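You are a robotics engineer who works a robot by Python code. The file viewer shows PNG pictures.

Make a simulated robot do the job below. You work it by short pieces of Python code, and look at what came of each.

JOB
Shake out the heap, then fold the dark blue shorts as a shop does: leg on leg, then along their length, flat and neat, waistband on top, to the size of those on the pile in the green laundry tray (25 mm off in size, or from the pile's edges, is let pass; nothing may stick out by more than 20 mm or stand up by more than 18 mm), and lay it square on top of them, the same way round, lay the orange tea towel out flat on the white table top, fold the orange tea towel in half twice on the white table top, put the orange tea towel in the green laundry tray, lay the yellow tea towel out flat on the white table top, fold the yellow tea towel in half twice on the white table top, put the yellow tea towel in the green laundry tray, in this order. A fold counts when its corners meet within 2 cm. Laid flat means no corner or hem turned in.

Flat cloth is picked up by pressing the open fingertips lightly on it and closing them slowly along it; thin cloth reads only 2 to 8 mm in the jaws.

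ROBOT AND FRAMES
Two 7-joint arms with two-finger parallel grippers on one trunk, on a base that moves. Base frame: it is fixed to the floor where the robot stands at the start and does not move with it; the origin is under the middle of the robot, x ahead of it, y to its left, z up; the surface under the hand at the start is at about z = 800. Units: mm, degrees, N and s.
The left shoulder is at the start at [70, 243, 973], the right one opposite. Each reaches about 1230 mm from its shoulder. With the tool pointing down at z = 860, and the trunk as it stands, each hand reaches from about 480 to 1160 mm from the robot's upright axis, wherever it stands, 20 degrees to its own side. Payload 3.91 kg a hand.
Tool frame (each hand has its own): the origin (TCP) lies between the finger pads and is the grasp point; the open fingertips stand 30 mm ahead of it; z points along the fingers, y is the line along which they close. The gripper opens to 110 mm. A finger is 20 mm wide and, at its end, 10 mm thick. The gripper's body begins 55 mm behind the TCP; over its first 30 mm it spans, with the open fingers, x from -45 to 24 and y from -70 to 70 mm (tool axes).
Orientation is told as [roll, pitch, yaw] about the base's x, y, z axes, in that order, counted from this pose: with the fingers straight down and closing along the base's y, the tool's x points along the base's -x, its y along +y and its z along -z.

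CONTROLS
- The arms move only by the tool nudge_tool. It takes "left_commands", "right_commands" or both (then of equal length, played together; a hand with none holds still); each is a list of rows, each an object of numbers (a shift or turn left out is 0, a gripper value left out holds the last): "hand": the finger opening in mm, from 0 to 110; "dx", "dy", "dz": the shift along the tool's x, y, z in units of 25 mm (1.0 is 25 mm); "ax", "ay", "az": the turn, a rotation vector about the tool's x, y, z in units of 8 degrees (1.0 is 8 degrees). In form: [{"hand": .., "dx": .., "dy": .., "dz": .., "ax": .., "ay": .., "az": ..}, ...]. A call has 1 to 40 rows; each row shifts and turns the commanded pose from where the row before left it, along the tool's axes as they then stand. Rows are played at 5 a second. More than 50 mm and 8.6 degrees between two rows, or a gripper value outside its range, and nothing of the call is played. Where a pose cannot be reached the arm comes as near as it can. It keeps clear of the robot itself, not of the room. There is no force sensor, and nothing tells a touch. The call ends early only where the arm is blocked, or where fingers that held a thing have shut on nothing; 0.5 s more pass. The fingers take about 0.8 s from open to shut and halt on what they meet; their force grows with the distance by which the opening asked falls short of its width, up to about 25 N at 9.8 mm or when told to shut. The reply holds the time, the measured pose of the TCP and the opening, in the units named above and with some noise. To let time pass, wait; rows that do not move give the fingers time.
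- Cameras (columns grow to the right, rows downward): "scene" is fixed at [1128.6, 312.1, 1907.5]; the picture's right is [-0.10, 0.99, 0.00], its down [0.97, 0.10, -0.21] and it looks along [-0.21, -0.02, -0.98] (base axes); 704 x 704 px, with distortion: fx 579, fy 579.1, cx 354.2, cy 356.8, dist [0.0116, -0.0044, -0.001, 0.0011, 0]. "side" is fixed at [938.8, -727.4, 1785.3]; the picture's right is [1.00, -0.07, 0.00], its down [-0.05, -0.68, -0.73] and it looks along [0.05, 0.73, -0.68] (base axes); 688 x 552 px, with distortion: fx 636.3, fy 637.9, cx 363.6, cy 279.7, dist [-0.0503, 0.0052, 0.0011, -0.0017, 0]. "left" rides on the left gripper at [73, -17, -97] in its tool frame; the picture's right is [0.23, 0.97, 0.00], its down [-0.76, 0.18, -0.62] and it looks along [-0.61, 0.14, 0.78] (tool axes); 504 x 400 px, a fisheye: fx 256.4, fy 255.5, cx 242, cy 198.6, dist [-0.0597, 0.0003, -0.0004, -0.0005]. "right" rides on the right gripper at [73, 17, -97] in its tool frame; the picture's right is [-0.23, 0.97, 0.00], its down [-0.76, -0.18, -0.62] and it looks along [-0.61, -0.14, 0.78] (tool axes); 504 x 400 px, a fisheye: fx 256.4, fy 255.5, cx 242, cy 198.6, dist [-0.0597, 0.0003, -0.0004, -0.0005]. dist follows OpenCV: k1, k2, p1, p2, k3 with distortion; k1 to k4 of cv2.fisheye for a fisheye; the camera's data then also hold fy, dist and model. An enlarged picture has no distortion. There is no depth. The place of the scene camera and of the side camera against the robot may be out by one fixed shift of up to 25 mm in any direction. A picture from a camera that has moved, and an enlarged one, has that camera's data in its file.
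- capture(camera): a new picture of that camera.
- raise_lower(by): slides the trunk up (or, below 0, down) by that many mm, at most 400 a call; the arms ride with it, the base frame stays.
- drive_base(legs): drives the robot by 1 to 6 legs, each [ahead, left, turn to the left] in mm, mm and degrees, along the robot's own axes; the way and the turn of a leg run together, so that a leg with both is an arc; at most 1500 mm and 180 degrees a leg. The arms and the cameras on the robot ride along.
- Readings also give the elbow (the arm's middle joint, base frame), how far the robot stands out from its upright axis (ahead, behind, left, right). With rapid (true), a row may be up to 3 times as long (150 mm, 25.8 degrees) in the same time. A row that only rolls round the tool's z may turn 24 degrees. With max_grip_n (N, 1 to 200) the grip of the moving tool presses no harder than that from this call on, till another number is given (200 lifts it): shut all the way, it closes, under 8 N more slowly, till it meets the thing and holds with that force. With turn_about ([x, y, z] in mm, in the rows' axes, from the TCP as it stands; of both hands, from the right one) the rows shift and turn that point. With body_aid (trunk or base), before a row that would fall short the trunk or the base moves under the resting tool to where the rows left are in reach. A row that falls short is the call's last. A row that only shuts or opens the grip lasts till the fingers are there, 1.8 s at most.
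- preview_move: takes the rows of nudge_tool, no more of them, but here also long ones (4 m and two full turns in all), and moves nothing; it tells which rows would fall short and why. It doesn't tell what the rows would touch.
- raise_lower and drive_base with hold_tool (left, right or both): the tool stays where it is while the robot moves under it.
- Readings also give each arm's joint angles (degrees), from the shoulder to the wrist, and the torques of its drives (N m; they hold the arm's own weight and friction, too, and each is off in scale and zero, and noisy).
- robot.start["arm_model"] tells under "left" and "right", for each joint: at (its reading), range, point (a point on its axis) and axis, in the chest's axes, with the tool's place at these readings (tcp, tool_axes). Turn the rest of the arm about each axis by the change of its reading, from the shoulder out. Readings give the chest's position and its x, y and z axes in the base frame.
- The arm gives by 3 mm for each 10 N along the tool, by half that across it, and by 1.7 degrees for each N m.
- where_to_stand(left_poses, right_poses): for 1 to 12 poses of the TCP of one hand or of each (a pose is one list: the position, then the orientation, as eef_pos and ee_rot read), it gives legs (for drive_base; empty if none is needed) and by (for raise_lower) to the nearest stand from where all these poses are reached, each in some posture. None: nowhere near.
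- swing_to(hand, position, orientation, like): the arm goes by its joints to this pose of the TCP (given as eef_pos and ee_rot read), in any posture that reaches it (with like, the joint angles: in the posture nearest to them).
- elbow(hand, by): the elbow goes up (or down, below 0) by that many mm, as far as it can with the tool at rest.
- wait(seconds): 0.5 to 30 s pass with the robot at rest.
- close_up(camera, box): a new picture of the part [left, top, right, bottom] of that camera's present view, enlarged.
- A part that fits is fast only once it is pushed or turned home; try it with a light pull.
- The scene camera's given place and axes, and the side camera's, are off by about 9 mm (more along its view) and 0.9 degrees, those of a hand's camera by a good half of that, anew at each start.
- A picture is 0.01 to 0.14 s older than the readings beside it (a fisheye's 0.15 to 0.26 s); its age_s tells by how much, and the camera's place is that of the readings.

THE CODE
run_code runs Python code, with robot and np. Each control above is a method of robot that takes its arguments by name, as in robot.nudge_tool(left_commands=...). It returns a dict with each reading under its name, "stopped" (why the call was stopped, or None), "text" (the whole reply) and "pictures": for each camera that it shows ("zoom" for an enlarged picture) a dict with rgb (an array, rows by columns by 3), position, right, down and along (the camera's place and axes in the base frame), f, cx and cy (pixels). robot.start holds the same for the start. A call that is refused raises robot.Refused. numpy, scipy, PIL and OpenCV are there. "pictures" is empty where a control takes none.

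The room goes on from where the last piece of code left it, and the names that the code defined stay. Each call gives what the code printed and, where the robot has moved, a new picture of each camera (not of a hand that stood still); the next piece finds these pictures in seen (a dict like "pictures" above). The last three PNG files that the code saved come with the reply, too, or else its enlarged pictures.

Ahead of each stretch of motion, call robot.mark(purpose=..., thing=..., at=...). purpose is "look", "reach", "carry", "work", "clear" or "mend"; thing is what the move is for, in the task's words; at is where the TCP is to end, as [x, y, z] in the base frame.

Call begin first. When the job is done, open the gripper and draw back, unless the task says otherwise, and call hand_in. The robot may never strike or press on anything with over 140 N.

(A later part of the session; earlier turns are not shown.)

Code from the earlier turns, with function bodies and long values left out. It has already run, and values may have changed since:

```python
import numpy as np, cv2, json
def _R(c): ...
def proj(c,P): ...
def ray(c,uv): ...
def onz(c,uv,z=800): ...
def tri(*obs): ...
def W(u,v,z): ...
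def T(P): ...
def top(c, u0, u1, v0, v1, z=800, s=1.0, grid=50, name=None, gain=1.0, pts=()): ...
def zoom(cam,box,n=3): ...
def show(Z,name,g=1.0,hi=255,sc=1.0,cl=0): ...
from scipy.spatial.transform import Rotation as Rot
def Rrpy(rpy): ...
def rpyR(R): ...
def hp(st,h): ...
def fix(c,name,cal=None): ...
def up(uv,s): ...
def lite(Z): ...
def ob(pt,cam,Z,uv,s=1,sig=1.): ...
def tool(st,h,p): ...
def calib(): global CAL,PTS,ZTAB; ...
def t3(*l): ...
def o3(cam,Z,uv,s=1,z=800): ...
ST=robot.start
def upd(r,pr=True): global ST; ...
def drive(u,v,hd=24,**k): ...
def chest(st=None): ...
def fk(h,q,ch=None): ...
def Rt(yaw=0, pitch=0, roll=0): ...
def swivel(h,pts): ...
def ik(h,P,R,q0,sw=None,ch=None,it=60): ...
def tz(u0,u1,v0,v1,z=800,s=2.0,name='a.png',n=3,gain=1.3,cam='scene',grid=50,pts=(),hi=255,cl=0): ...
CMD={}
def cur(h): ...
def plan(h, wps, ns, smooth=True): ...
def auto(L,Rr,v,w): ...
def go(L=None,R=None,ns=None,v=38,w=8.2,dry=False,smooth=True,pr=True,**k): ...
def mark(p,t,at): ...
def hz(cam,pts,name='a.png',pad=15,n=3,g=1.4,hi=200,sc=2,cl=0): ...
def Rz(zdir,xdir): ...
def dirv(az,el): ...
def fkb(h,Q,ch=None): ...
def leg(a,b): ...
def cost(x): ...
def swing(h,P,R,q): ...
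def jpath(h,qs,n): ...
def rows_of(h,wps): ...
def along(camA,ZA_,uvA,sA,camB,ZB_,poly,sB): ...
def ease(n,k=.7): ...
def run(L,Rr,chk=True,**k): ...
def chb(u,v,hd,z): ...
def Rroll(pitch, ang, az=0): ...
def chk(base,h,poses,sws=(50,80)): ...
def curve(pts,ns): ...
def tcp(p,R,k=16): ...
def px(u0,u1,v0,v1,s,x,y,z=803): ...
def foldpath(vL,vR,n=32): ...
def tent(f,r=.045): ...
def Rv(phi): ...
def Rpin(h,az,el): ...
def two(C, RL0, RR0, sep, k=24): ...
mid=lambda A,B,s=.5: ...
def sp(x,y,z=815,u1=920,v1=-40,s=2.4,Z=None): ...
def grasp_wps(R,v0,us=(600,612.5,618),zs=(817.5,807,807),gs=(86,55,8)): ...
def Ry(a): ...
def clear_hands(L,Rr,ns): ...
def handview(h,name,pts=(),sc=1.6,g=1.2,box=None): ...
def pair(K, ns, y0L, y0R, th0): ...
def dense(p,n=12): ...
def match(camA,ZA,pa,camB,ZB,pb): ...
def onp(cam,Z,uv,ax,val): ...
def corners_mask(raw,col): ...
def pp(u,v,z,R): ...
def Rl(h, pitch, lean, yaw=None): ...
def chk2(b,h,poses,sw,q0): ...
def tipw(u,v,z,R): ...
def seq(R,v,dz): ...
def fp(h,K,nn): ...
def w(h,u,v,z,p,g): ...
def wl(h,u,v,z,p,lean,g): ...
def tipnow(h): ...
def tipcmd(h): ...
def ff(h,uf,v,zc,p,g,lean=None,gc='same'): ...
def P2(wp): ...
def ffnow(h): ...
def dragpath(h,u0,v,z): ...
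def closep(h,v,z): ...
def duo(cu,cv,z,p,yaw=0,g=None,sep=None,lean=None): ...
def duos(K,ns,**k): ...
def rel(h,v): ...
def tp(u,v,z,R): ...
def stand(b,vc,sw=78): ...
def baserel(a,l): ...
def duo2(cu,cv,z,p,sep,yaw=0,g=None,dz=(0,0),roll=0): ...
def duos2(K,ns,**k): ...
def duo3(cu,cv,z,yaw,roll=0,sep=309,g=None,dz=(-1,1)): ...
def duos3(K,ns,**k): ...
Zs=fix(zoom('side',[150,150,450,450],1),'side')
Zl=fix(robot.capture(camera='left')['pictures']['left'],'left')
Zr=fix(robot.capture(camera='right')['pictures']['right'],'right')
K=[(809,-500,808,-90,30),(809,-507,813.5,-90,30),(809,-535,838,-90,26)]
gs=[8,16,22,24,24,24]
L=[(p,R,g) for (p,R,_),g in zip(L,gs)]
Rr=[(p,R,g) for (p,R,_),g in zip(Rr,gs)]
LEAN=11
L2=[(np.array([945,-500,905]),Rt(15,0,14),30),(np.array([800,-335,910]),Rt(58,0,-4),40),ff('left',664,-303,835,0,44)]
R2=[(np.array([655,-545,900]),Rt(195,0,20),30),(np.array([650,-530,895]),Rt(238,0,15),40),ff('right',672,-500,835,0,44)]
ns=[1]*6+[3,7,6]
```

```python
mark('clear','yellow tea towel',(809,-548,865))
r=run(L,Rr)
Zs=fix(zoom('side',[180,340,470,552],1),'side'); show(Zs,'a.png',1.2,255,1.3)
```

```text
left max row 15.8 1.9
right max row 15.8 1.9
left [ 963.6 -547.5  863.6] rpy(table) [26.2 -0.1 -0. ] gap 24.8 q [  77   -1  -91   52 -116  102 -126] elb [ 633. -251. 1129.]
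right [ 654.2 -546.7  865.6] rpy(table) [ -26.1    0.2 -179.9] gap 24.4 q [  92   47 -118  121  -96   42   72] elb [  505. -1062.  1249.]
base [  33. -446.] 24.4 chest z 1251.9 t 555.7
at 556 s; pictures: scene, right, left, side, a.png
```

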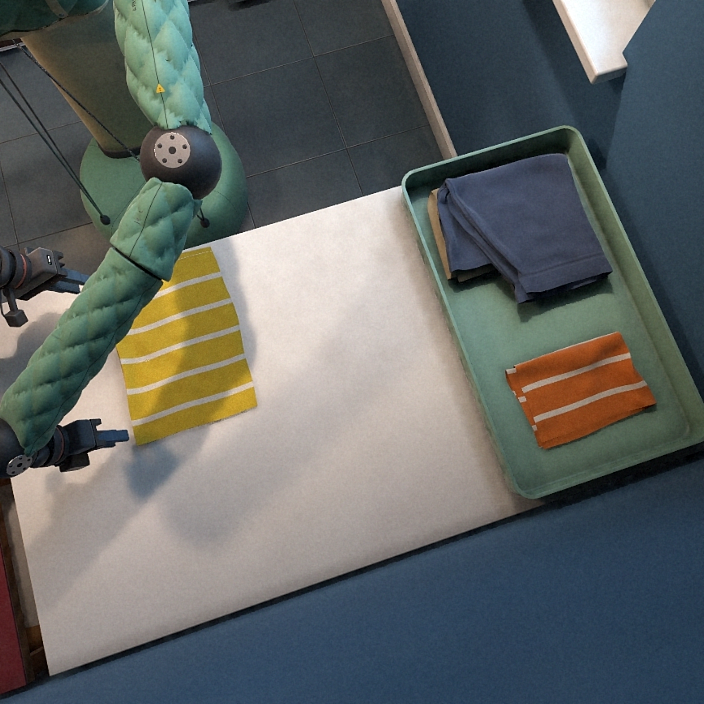

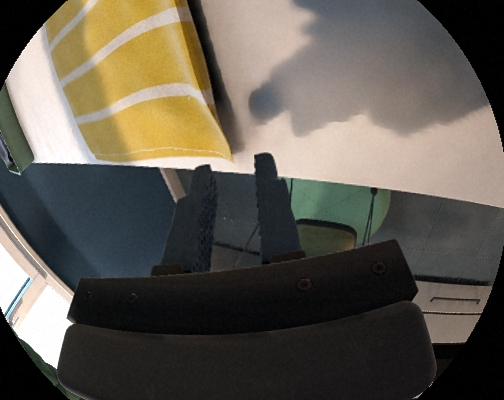

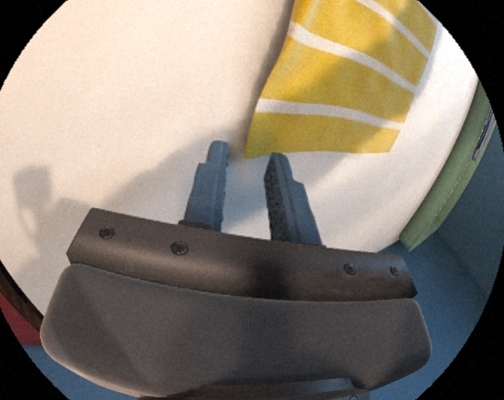

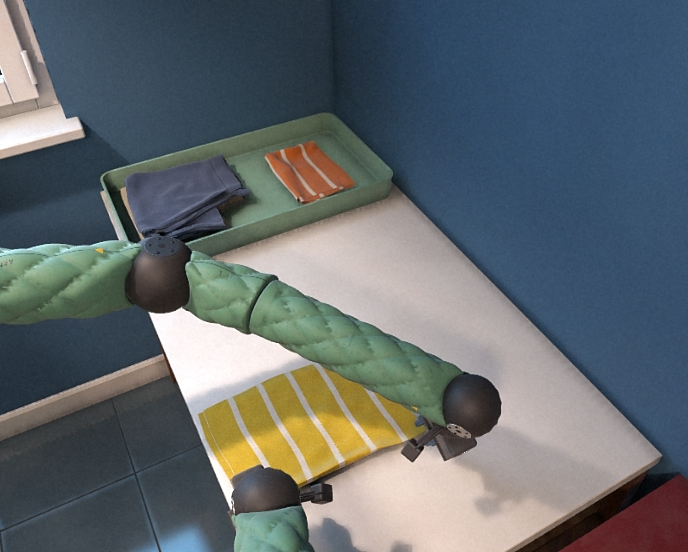

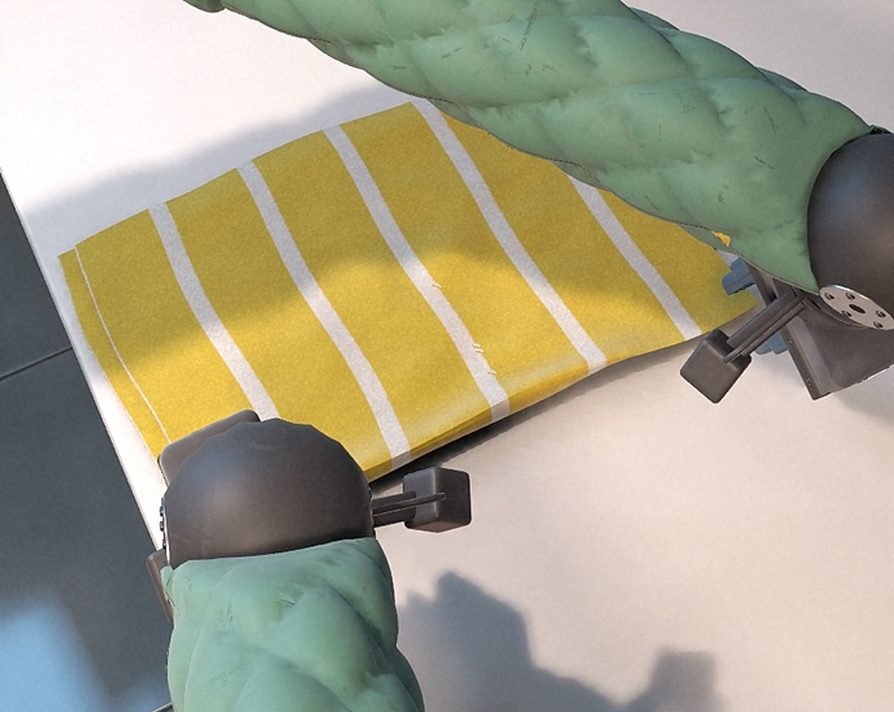

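```python
mark('reach','yellow tea towel',(645,-400,835))
r=go(L2,R2,ns=[3,7,6])
tz(600,1010,-570,-240,z=803,s=2.4,name='b.png',grid=20,gain=1.3)
Zl=fix(robot.capture(camera='left')['pictures']['left'],'left')
top(Zl,610,730,-400,-260,z=803,s=5,grid=10,name='a.png')
Zr=fix(robot.capture(camera='right')['pictures']['right'],'right')
top(Zr,610,730,-550,-410,z=803,s=5,grid=10,name='c.png')
```

```text
left [ 642.2 -295.8  865.5] rpy(table) [ 0.  11.1 89.9] gap 44.8 q [  49   49  -66  123 -112   86  -24] elb [ 403.  183. 1017.]
right [ 650.1 -504.   866.2] rpy(table) [  0.   10.9 -90. ] gap 44.8 q [  98   36 -123  120  -99   52   -5] elb [ 569. -977. 1294.]
base [  33. -446.] 24.4 chest z 1252.3 t 560.2
at 560 s; pictures: scene, right, left, side, b.png, a.png, c.png
```

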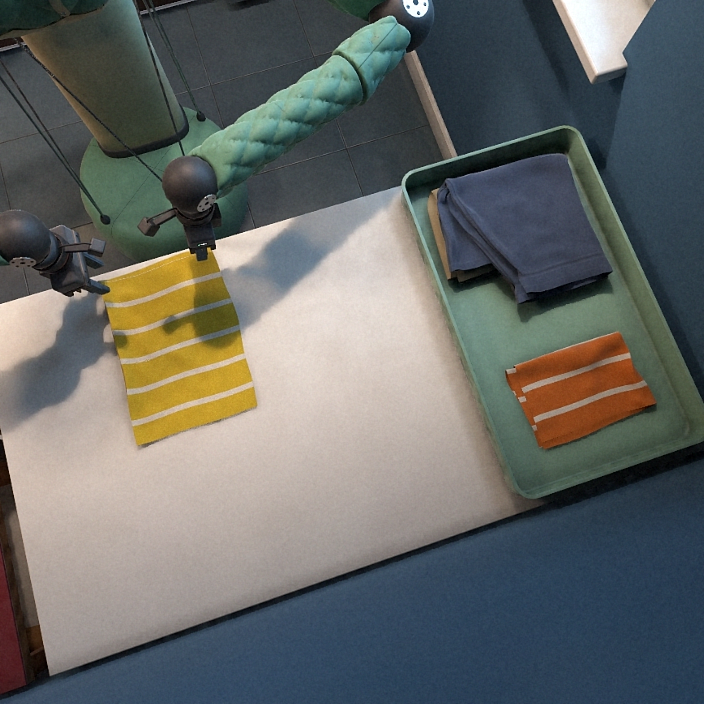

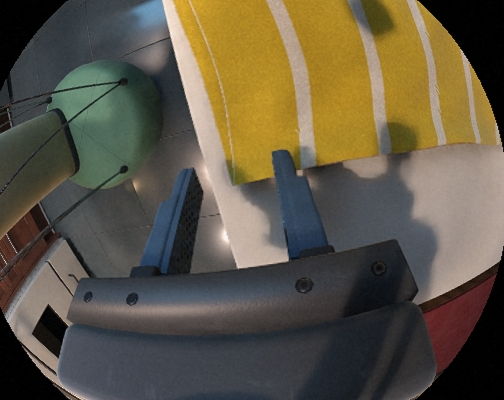

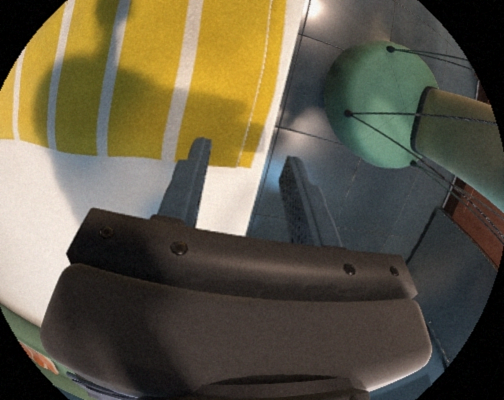

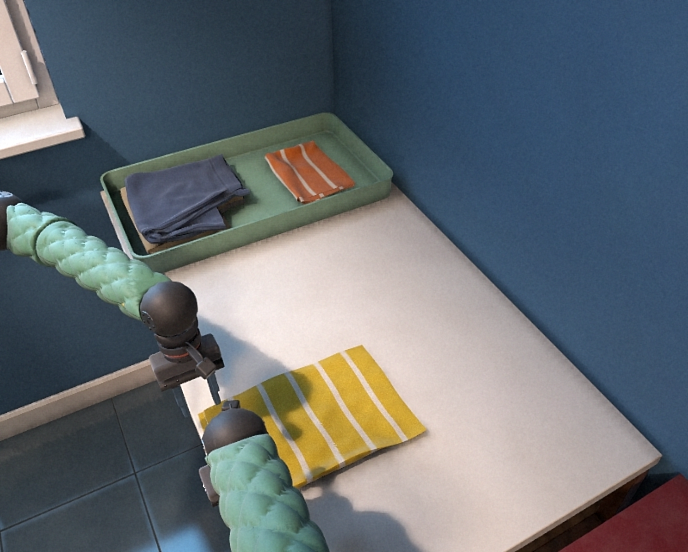

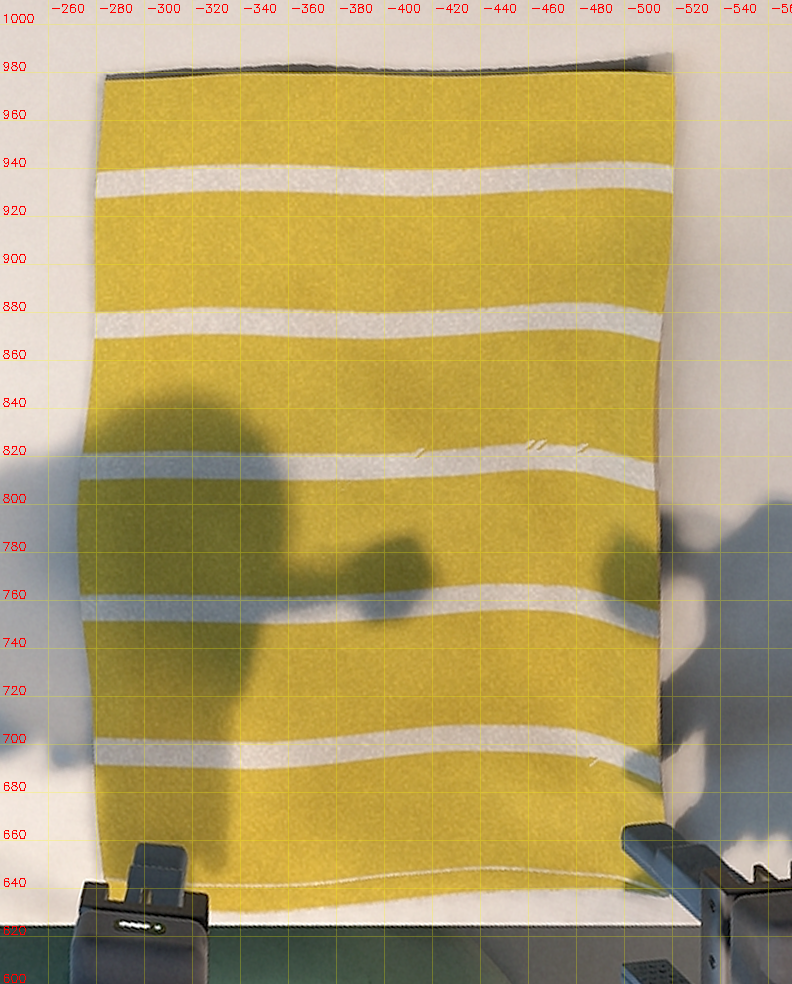

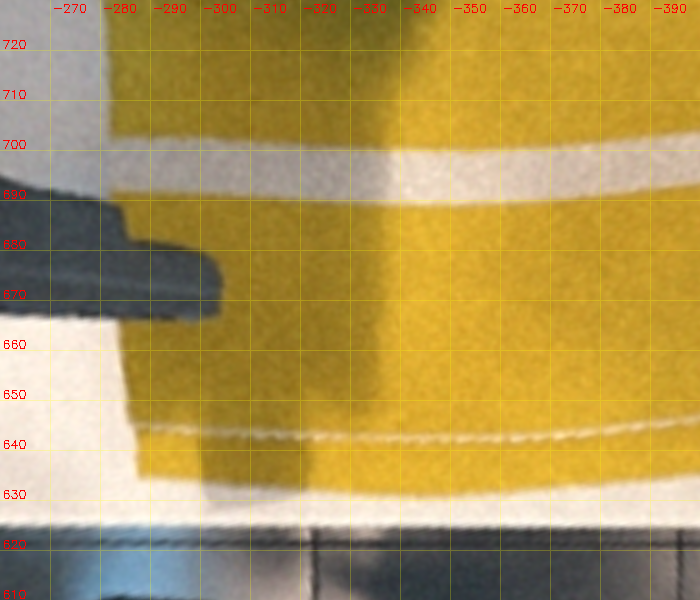

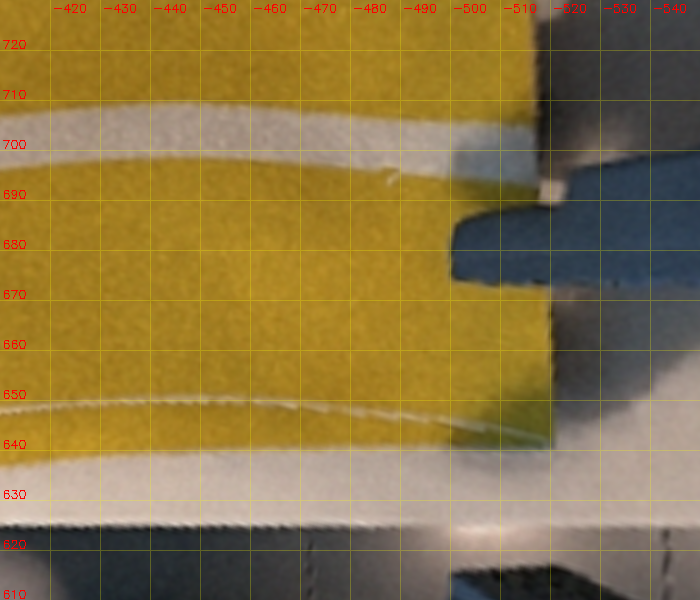

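```python
Zs=fix(zoom('side',[290,390,440,500]),'side'); show(Zs,'a.png',1.2,255,1.4)
Zr=fix(zoom('right',[290,60,504,200]),'right'); show(Zr,'c.png',1.2,255,1.8)
Zl=fix(zoom('left',[0,0,260,160]),'left'); show(Zl,'b.png',1.2,255,1.8)
```

```text
at 560 s; pictures: a.png, c.png, b.png
```

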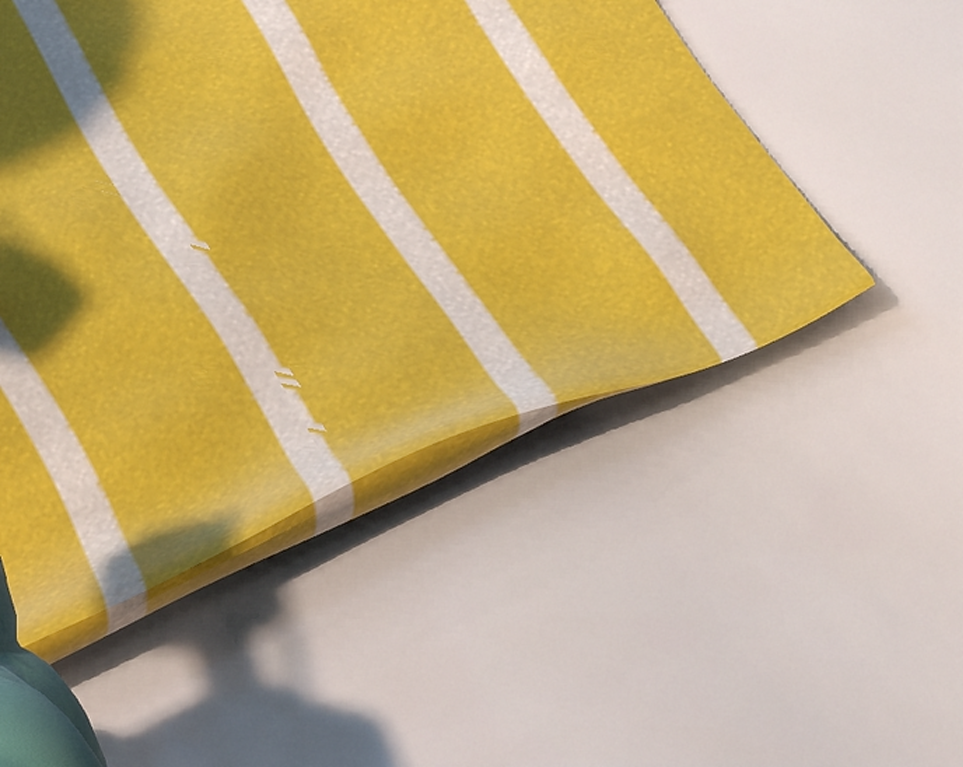

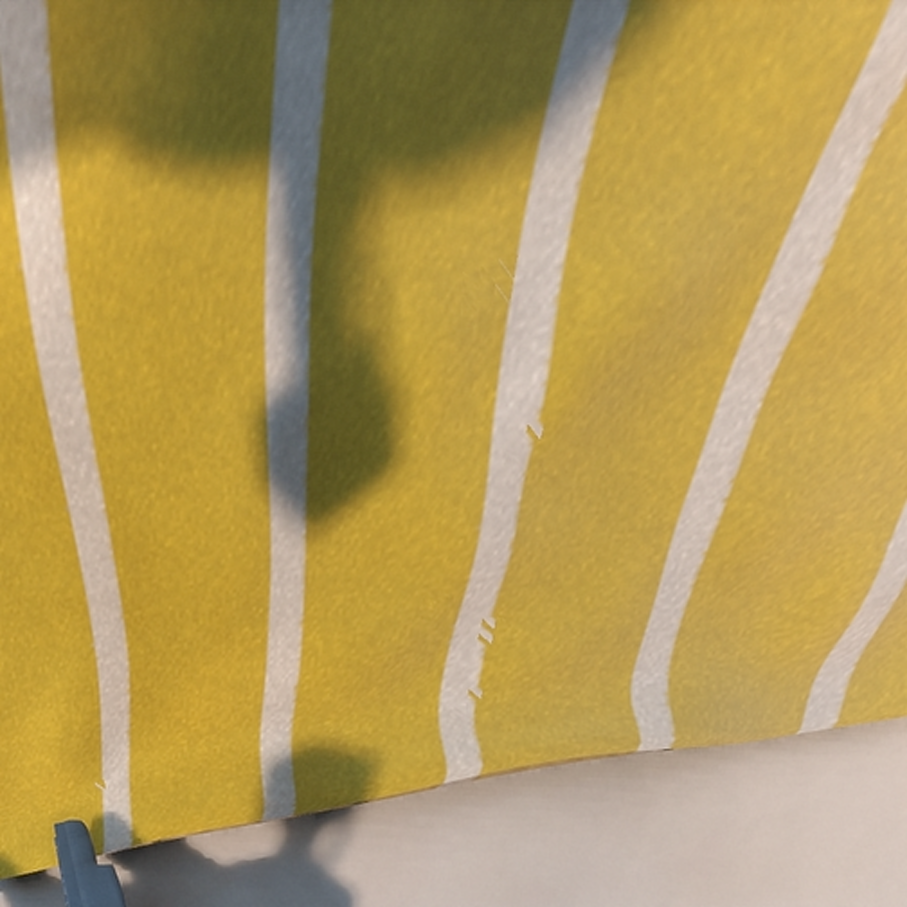

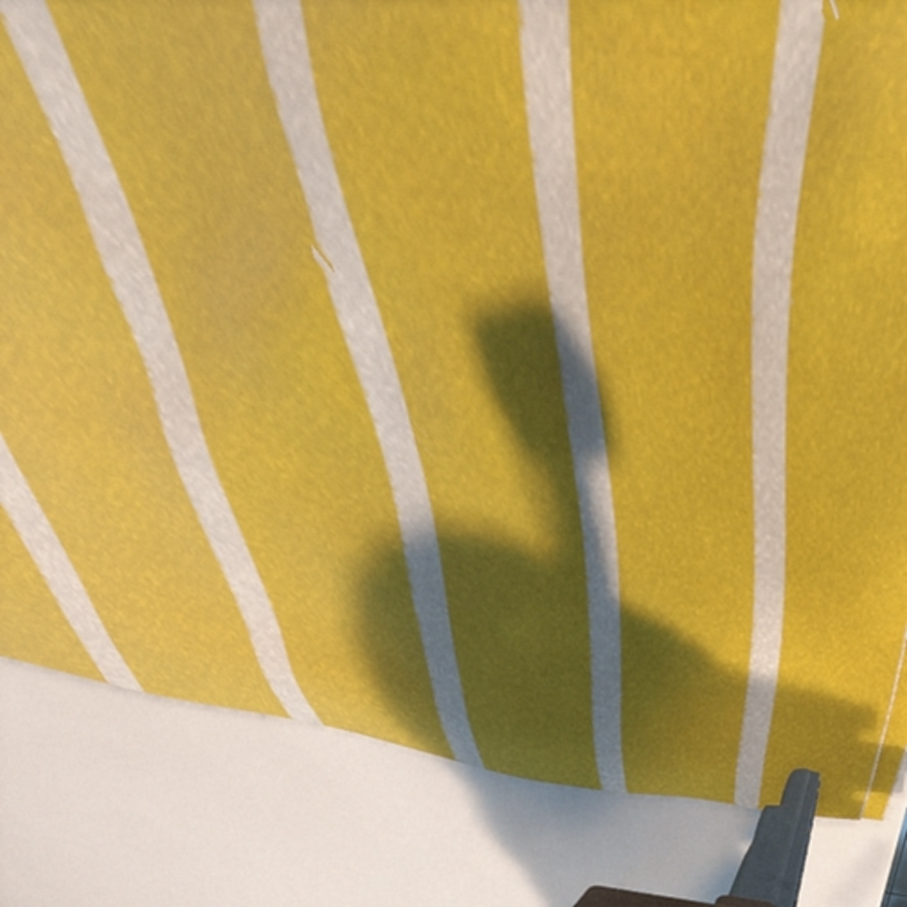

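```python
def nf(h,un,v,zn,p,g,gc='same'):
    # waypoint from the near finger's inner tip edge (centre of its width)
    c=np.array([un+np.cos(np.radians(p))*g/2,v,zn+np.sin(np.radians(p))*g/2]); R=Rl(h,p,LEAN)
    return (tipw(*c,R),R,g if gc=='same' else gc)
def edgepath(h,u0,v,z,P):
    K=curve([(u0,835,0),(u0,810,0),(u0,z,0),(u0-2,z,0),(u0-8,z,1),(631,z,P*0.7),(625,z,P)],[3,2,1,1,5,3])
    return [ff(h,u,v,zz,p,44) for u,zz,p in K]
for P in(42,38,34):
    L=edgepath('left',660,-303,800,P); Rr=edgepath('right',664.5,-499,802,P)
    print(P); go(L,Rr,ns=[1]*len(L),dry=True,smooth=False)
for b in[(-5,-446,0,1251),(-40,-446,0,1251),(-40,-446,0,1150),(33,-446,0,1150),(33,-446,0,1400)]:
    print(b)
    for h,v in(('left',-303),('right',-499)):
        for sw in(60,85,110):
            q0=np.array(ST[h+'_joint angles'],float)
            o=[]
            for p in(42,50):
                q,e,pts=ik(h,W(*nf(h,606,v,779,p,46)[0]),Rl(h,p,LEAN),q0,sw,chb(*b)); o.append('%s e%.2f'%(q.round().astype(int).tolist(),e))
            print('  ',h,sw,o)
```

```text
42
rows [1, 1, 1, 1, 1, 1, 1, 1, 1, 1, 1, 1, 1, 1, 1] max step 12.7
left hand would fall short: row 15 (row 15: joint 5 at its end (1 is at the shoulder); short by 3.0 mm and 4.0 degrees; another posture of the arm reaches the last pose; with body_aid the robot looks for a place from which the rows are in reach)
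right hand would fall short: row 15 (row 15: joint 5 at its end (1 is at the shoulder); short by 4.0 mm and 4.0 degrees; another posture of the arm reaches the last pose; with body_aid the robot looks for a place from which the rows are in reach)
38
rows [1, 1, 1, 1, 1, 1, 1, 1, 1, 1, 1, 1, 1, 1, 1] max step 12.7
every row is in reach
34
rows [1, 1, 1, 1, 1, 1, 1, 1, 1, 1, 1, 1, 1, 1, 1] max step 12.7
every row is in reach
(-5, -446, 0, 1251)
   left 60 ['[95, 41, -138, 130, -164, 59, 33] e0.15', '[92, 41, -140, 131, -164, 66, 36] e0.36']
   left 85 ['[68, 53, -106, 129, -164, 63, 6] e0.07', '[66, 53, -107, 131, -164, 66, 11] e0.32']
   left 110 ['[32, 51, -65, 129, -164, 68, -19] e0.04', '[30, 52, -66, 131, -164, 66, -15] e0.28']
   right 60 ['[94, 29, -136, 127, -164, 64, 39] e0.05', '[92, 28, -138, 128, -164, 72, 42] e0.23']
   right 85 ['[72, 41, -111, 127, -164, 69, 14] e0.04', '[71, 40, -113, 129, -164, 73, 17] e0.27']
   right 110 ['[43, 43, -79, 127, -164, 75, -10] e0.09', '[42, 43, -81, 129, -164, 74, -7] e0.32']
(-40, -446, 0, 1251)
   left 60 ['[95, 41, -137, 126, -164, 55, 31] e0.10', '[93, 40, -138, 128, -164, 62, 35] e0.32']
   left 85 ['[68, 52, -105, 126, -164, 60, 4] e0.02', '[67, 52, -106, 127, -164, 63, 9] e0.26']
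   left 110 ['[34, 50, -65, 126, -164, 67, -20] e0.00', '[32, 50, -66, 127, -164, 64, -17] e0.22']
   right 60 ['[94, 29, -135, 124, -164, 60, 36] e0.01', '[93, 28, -136, 125, -164, 68, 40] e0.20']
   right 85 ['[73, 41, -109, 124, -164, 67, 12] e0.00', '[71, 40, -111, 125, -164, 70, 15] e0.23']
   right 110 ['[44, 42, -77, 124, -164, 72, -12] e0.04', '[43, 42, -79, 125, -164, 72, -9] e0.27']
(-40, -446, 0, 1150)
   left 60 ['[106, 43, -137, 132, -159, 55, 27] e0.00', '[104, 43, -138, 134, -164, 61, 32] e0.13']
   left 85 ['[78, 54, -104, 132, -154, 64, 2] e0.00', '[75, 54, -105, 134, -164, 66, 6] e0.06']
   left 110 ['[41, 51, -62, 132, -155, 74, -21] e0.00', '[39, 52, -63, 134, -164, 71, -19] e0.03']
   right 60 ['[104, 32, -133, 130, -155, 60, 32] e0.00', '[102, 31, -134, 131, -164, 67, 36] e0.02']
   right 85 ['[80, 42, -106, 130, -154, 70, 9] e0.00', '[79, 42, -108, 131, -164, 73, 12] e0.03']
   right 110 ['[51, 42, -73, 130, -157, 80, -13] e0.00', '[49, 43, -75, 131, -164, 79, -11] e0.09']
(33, -446, 0, 1150)
   left 60 ['[106, 43, -140, 140, -164, 62, 31] e0.00', '[103, 43, -141, 142, -164, 69, 35] e0.21']
   left 85 ['[76, 56, -106, 140, -160, 69, 6] e0.00', '[74, 56, -108, 141, -164, 72, 9] e0.16']
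   left 110 ['[37, 54, -63, 140, -159, 78, -17] e0.00', '[34, 54, -64, 141, -164, 75, -16] e0.14']
   right 60 ['[103, 30, -134, 137, -158, 68, 38] e0.00', '[101, 29, -136, 139, -164, 76, 41] e0.08']
   right 85 ['[80, 42, -109, 137, -158, 77, 14] e0.00', '[78, 42, -111, 139, -164, 80, 17] e0.11']
   right 110 ['[49, 44, -77, 137, -162, 85, -8] e0.00', '[47, 44, -79, 139, -164, 84, -7] e0.18']
(33, -446, 0, 1400)
   left 60 ['[79, 37, -139, 121, -164, 62, 39] e0.42', '[77, 36, -141, 123, -164, 70, 42] e0.61']
   left 85 ['[55, 49, -109, 121, -164, 60, 13] e0.38', '[54, 49, -111, 123, -164, 64, 18] e0.62']
   left 110 ['[23, 49, -70, 121, -164, 59, -13] e0.33', '[22, 49, -72, 122, -164, 58, -7] e0.57']
   right 60 ['[81, 24, -140, 118, -164, 66, 46] e0.30', '[79, 23, -142, 119, -164, 75, 48] e0.45']
   right 85 ['[62, 37, -117, 119, -164, 67, 21] e0.33', '[61, 36, -119, 120, -164, 72, 25] e0.54']
   right 110 ['[36, 41, -85, 119, -164, 66, -3] e0.37', '[35, 42, -89, 120, -164, 68, 2] e0.60']
at 560 s; pictures: scene, side
```

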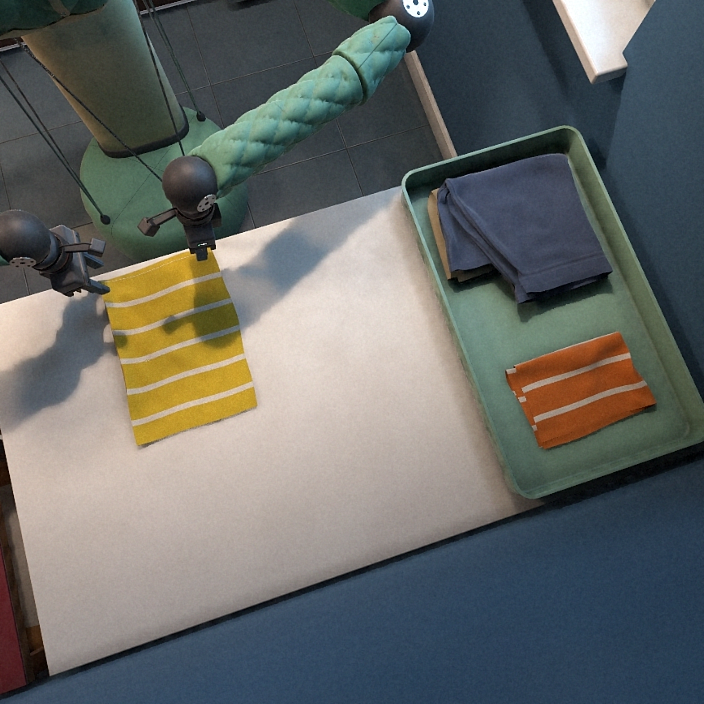

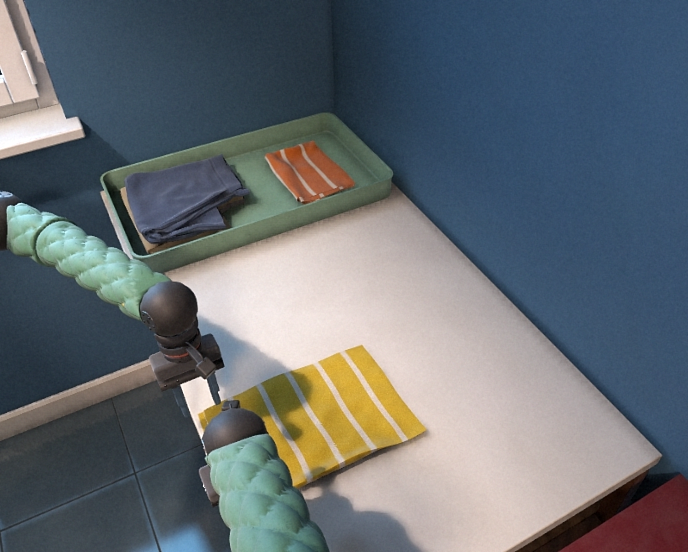

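```python
r=upd(robot.raise_lower(by=-120,hold_tool='both')); CMD.clear()
L=[ff('left',660,-303,810,0,44),ff('left',660,-303,799.6,0,44)]
Rr=[ff('right',664.5,-499,812,0,44),ff('right',664.5,-499,801.3,0,44)]
r=go(L,Rr,ns=[3,3])
print(ffnow('left'),ffnow('right'))
tz(600,1010,-570,-240,z=803,s=2.4,name='b.png',grid=20,gain=1.3)
Zl=fix(zoom('left',[150,60,370,240]),'left'); show(Zl,'a.png',1.3,255,1.6)
Zr=fix(zoom('right',[130,60,350,240]),'right'); show(Zr,'c.png',1.3,255,1.6)
```

```text
left [ 642.1 -295.8  865.3] rpy(table) [ 0.  11.1 89.9] gap 44.8 q [  57   49  -61  127 -102   94  -20] elb [432. 184. 941.]
right [ 649.5 -504.5  866.1] rpy(table) [  0.   10.9 -90. ] gap 44.8 q [ 107   38 -118  124  -88   57   -8] elb [ 544. -996. 1244.]
base [  33. -446.] 24.4 chest z 1131.9 t 562.4
left [ 638.2 -297.8  832.3] rpy(table) [ 0.  11.1 89.9] gap 45.1 q [  54   49  -62  126 -105   92  -20] elb [423. 184. 928.]
right [ 642.5 -505.2  833.7] rpy(table) [  0.1  10.9 -90. ] gap 44.8 q [ 104   38 -120  124  -92   56   -6] elb [ 550. -994. 1225.]
base [  33. -446.] 24.4 chest z 1132.7 t 563.9
[ 660.8 -293.8  800.9] [ 664.9 -509.3  802.4]
at 564 s; pictures: scene, right, left, side, b.png, a.png, c.png
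```

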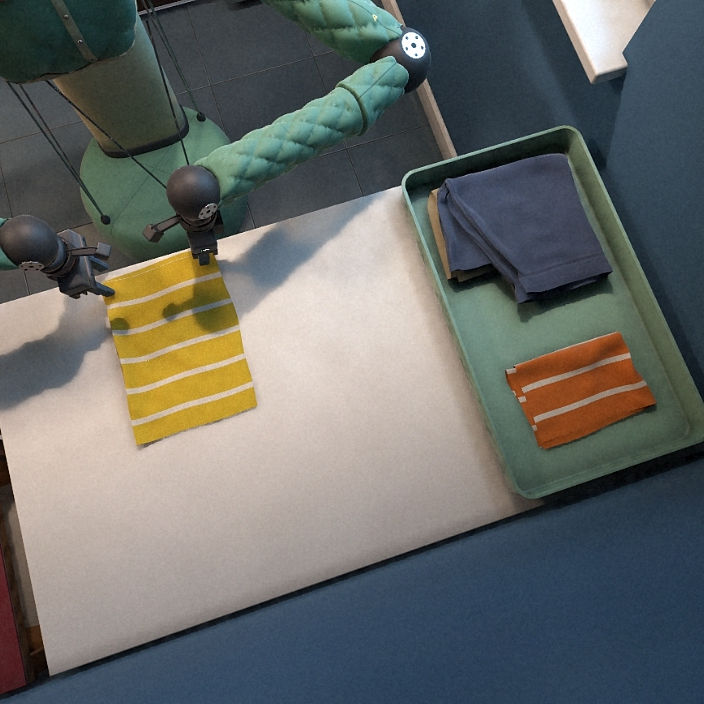

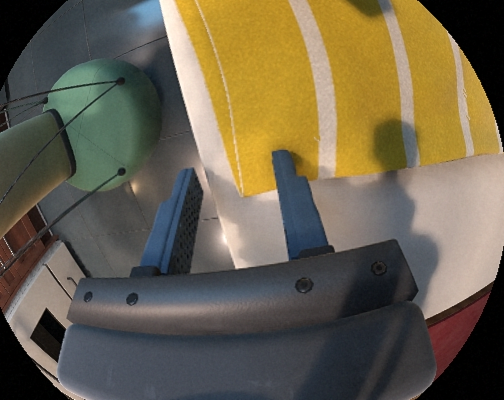

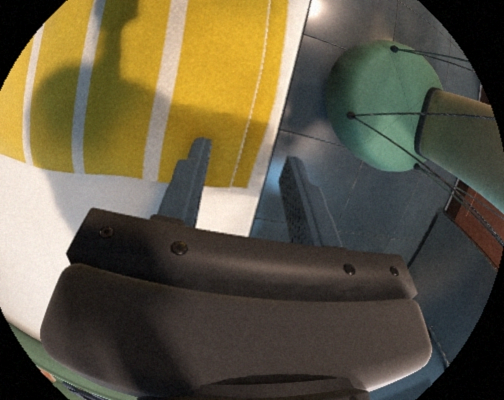

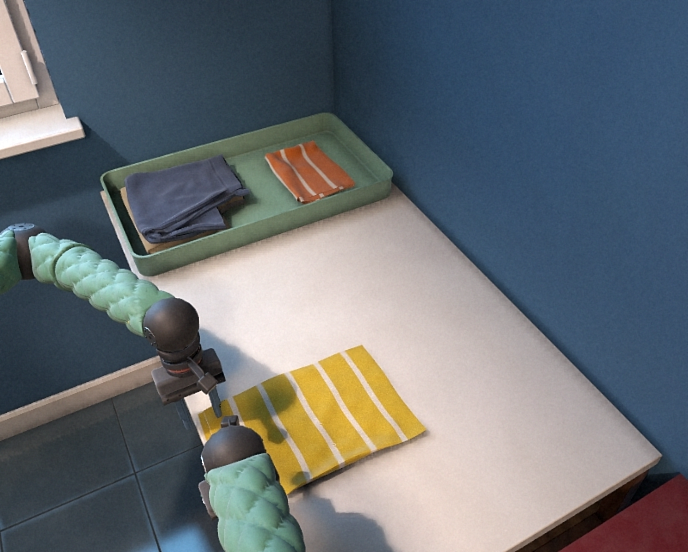

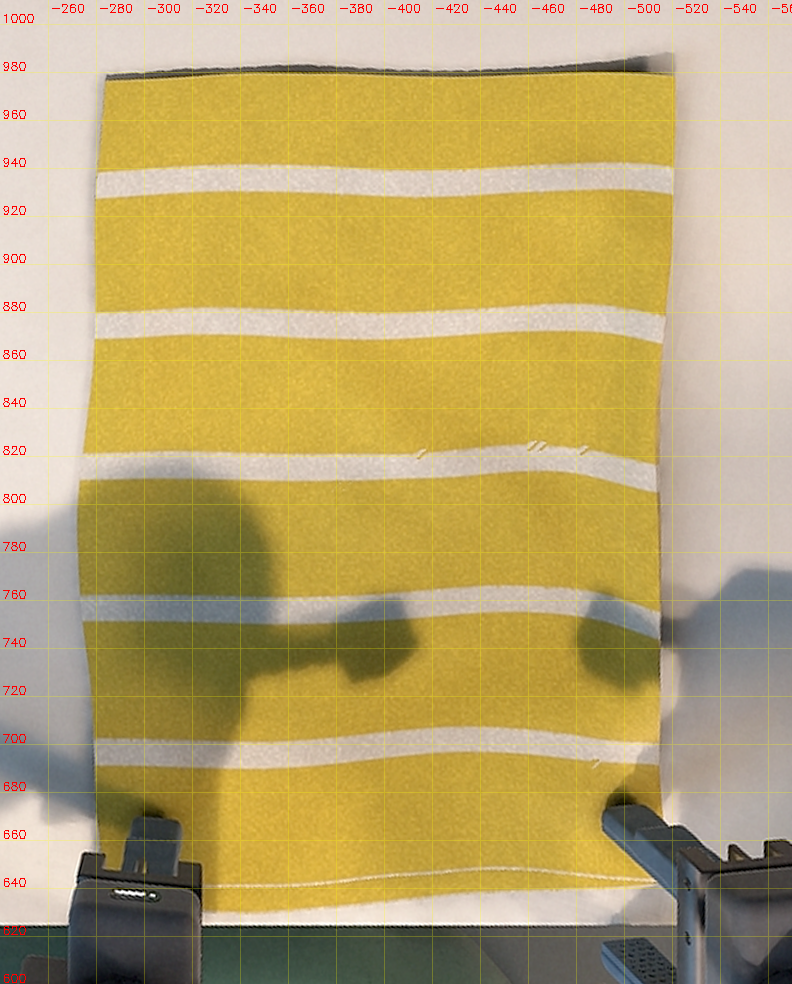

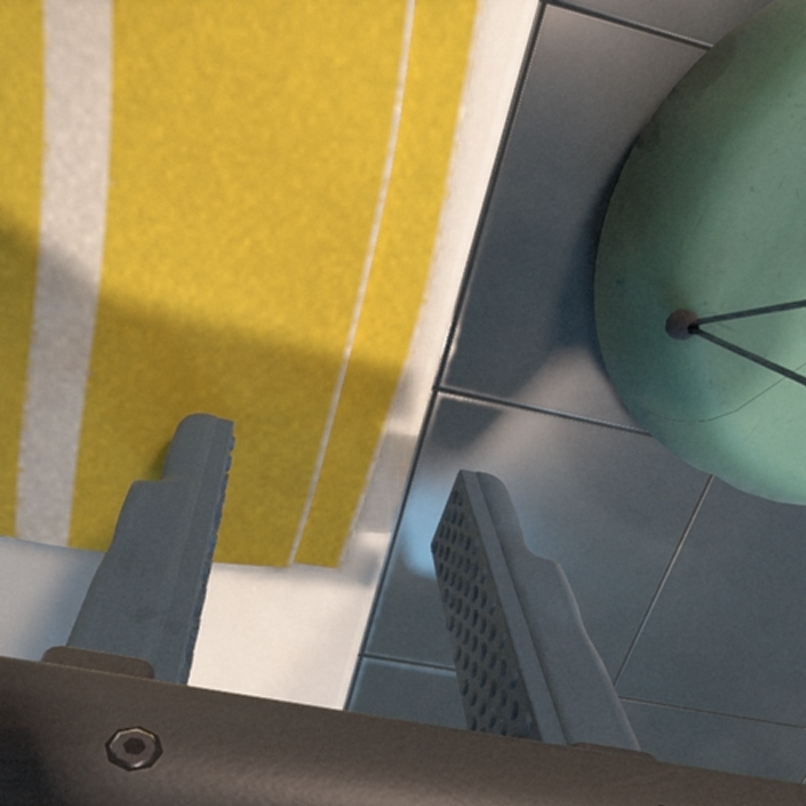

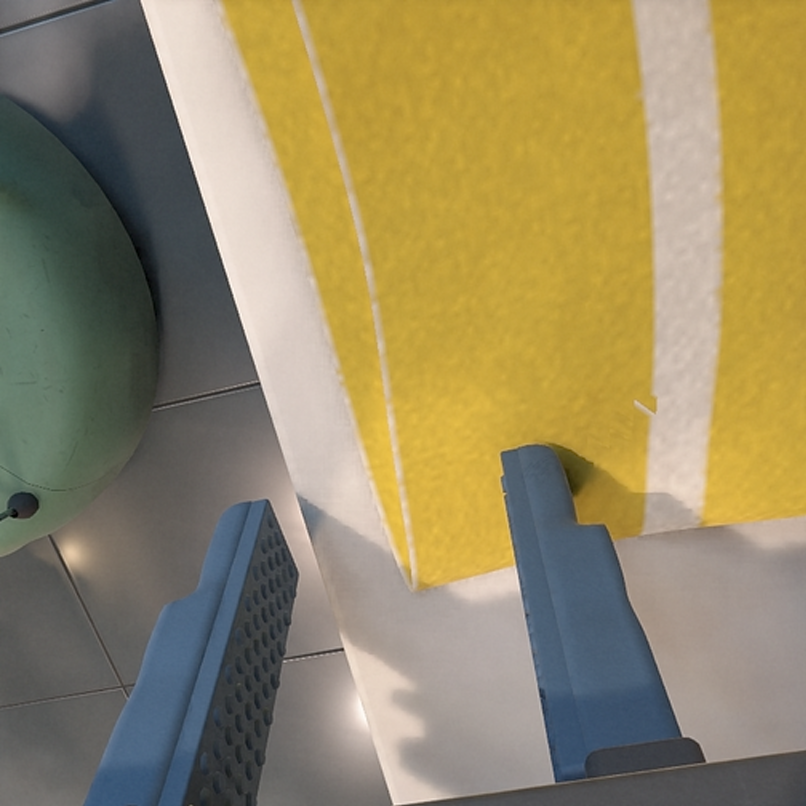

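```python
mark('work','yellow tea towel',(604,-400,833))
r=upd(robot.drive_base(legs=[[-34,0,0]])); CMD.clear()
print(ffnow('left'),ffnow('right'))
tz(570,980,-570,-240,z=803,s=2.4,name='b.png',grid=20,gain=1.3)
Zl=fix(robot.capture(camera='left')['pictures']['left'],'left')
top(Zl,570,690,-400,-260,z=802,s=5,grid=10,name='a.png')
Zr=fix(robot.capture(camera='right')['pictures']['right'],'right')
top(Zr,570,690,-550,-410,z=802,s=5,grid=10,name='c.png')
```

```text
left [ 606.7 -297.8  831.5] rpy(table) [ 0.1 11.1 89.9] gap 44.8 q [  55   49  -62  126 -105   92  -21] elb [389. 184. 928.]
right [ 610.2 -505.2  833.6] rpy(table) [  0.   10.9 -90. ] gap 44.0 q [ 104   38 -119  124  -91   56   -6] elb [ 515. -994. 1225.]
base [   4. -449.] 24.4 chest z 1132.9 t 564.9
[ 629.1 -293.8  800.1] [ 632.2 -509.3  802.3]
at 565 s; pictures: scene, right, left, side, b.png, a.png, c.png
```

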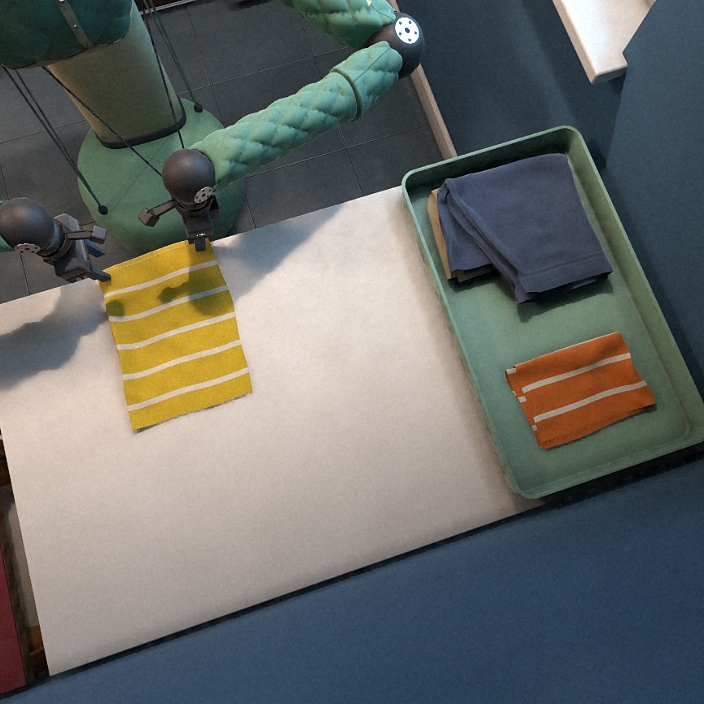

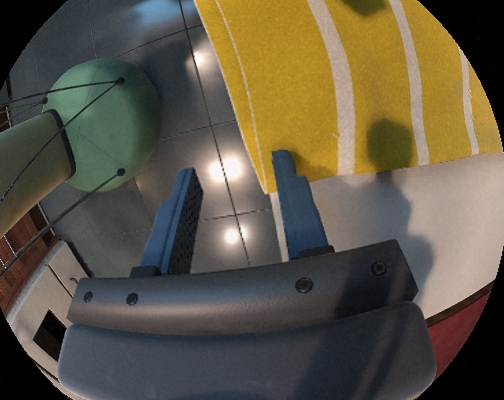

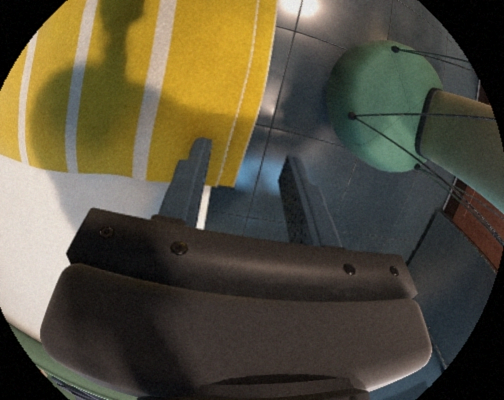

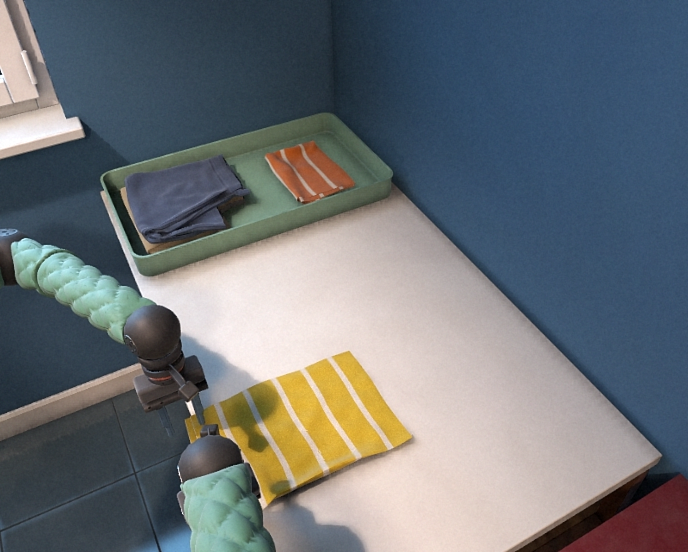

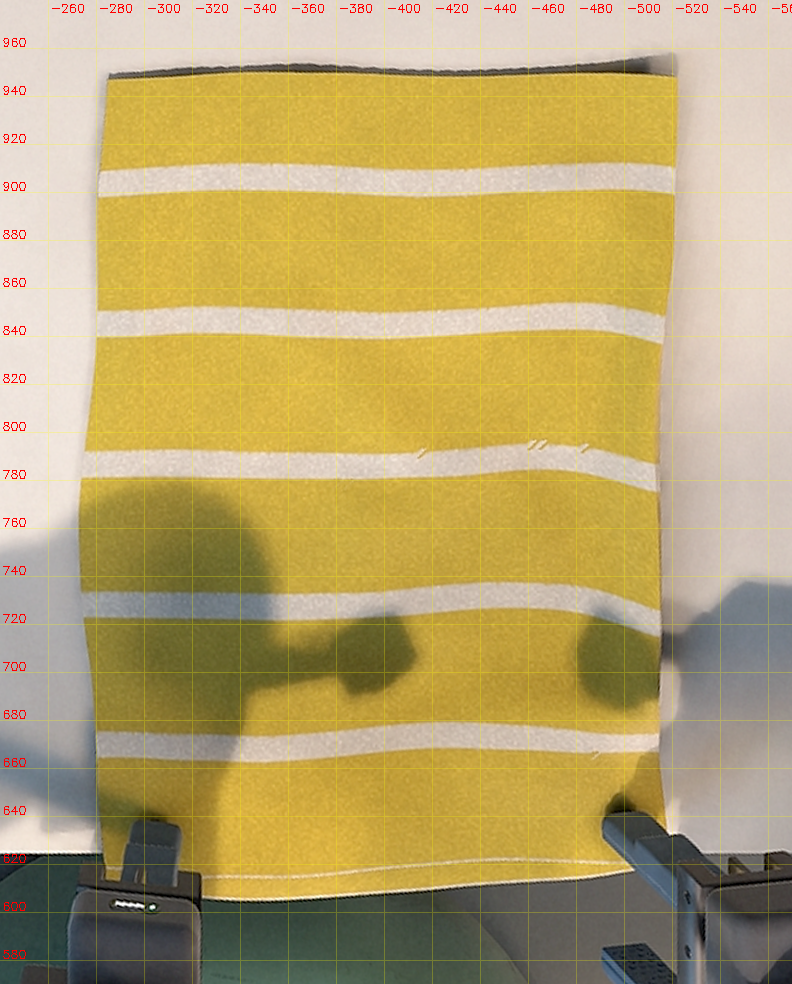

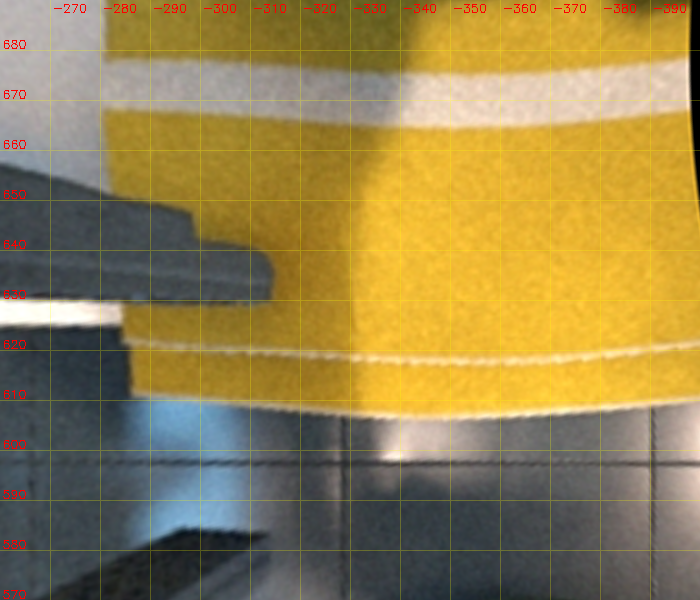

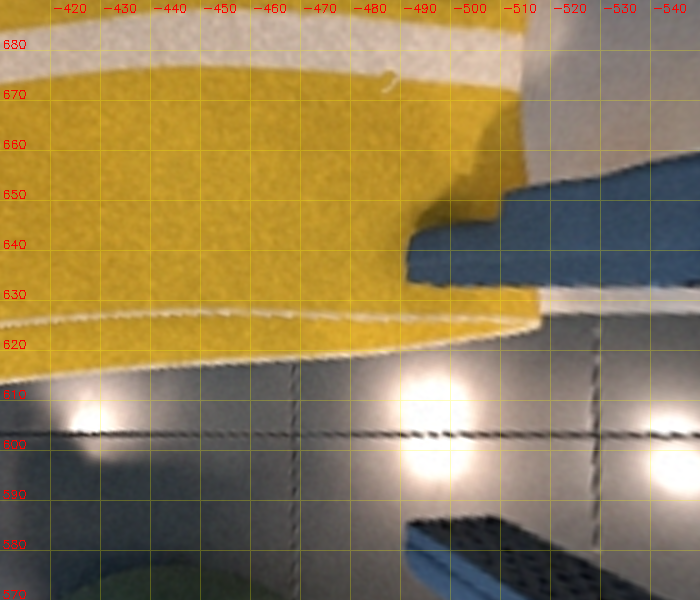

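```python
r=upd(robot.wait(seconds=0.5))
print(ffnow('left'),ffnow('right'))
tz(570,700,-570,-240,z=803,s=3,name='b.png',grid=10,gain=1.3)
Zl=fix(robot.capture(camera='left')['pictures']['left'],'left')
top(Zl,570,690,-400,-260,z=802,s=5,grid=10,name='a.png')
Zr=fix(robot.capture(camera='right')['pictures']['right'],'right')
top(Zr,570,690,-550,-410,z=802,s=5,grid=10,name='c.png')
```

```text
left [ 605.  -297.5  832.8] rpy(table) [ 0.  11.1 89.9] gap 44.8 q [  55   49  -62  126 -105   92  -20] elb [389. 184. 928.]
right [ 608.6 -505.   834.9] rpy(table) [  0.   10.9 -90. ] gap 44.8 q [ 104   38 -119  124  -91   56   -6] elb [ 515. -994. 1225.]
base [   4. -449.] 24.4 chest z 1132.3 t 565.5
[ 627.4 -293.5  801.4] [ 631.  -509.2  803.6]
at 566 s; pictures: scene, side, b.png, a.png, c.png
```

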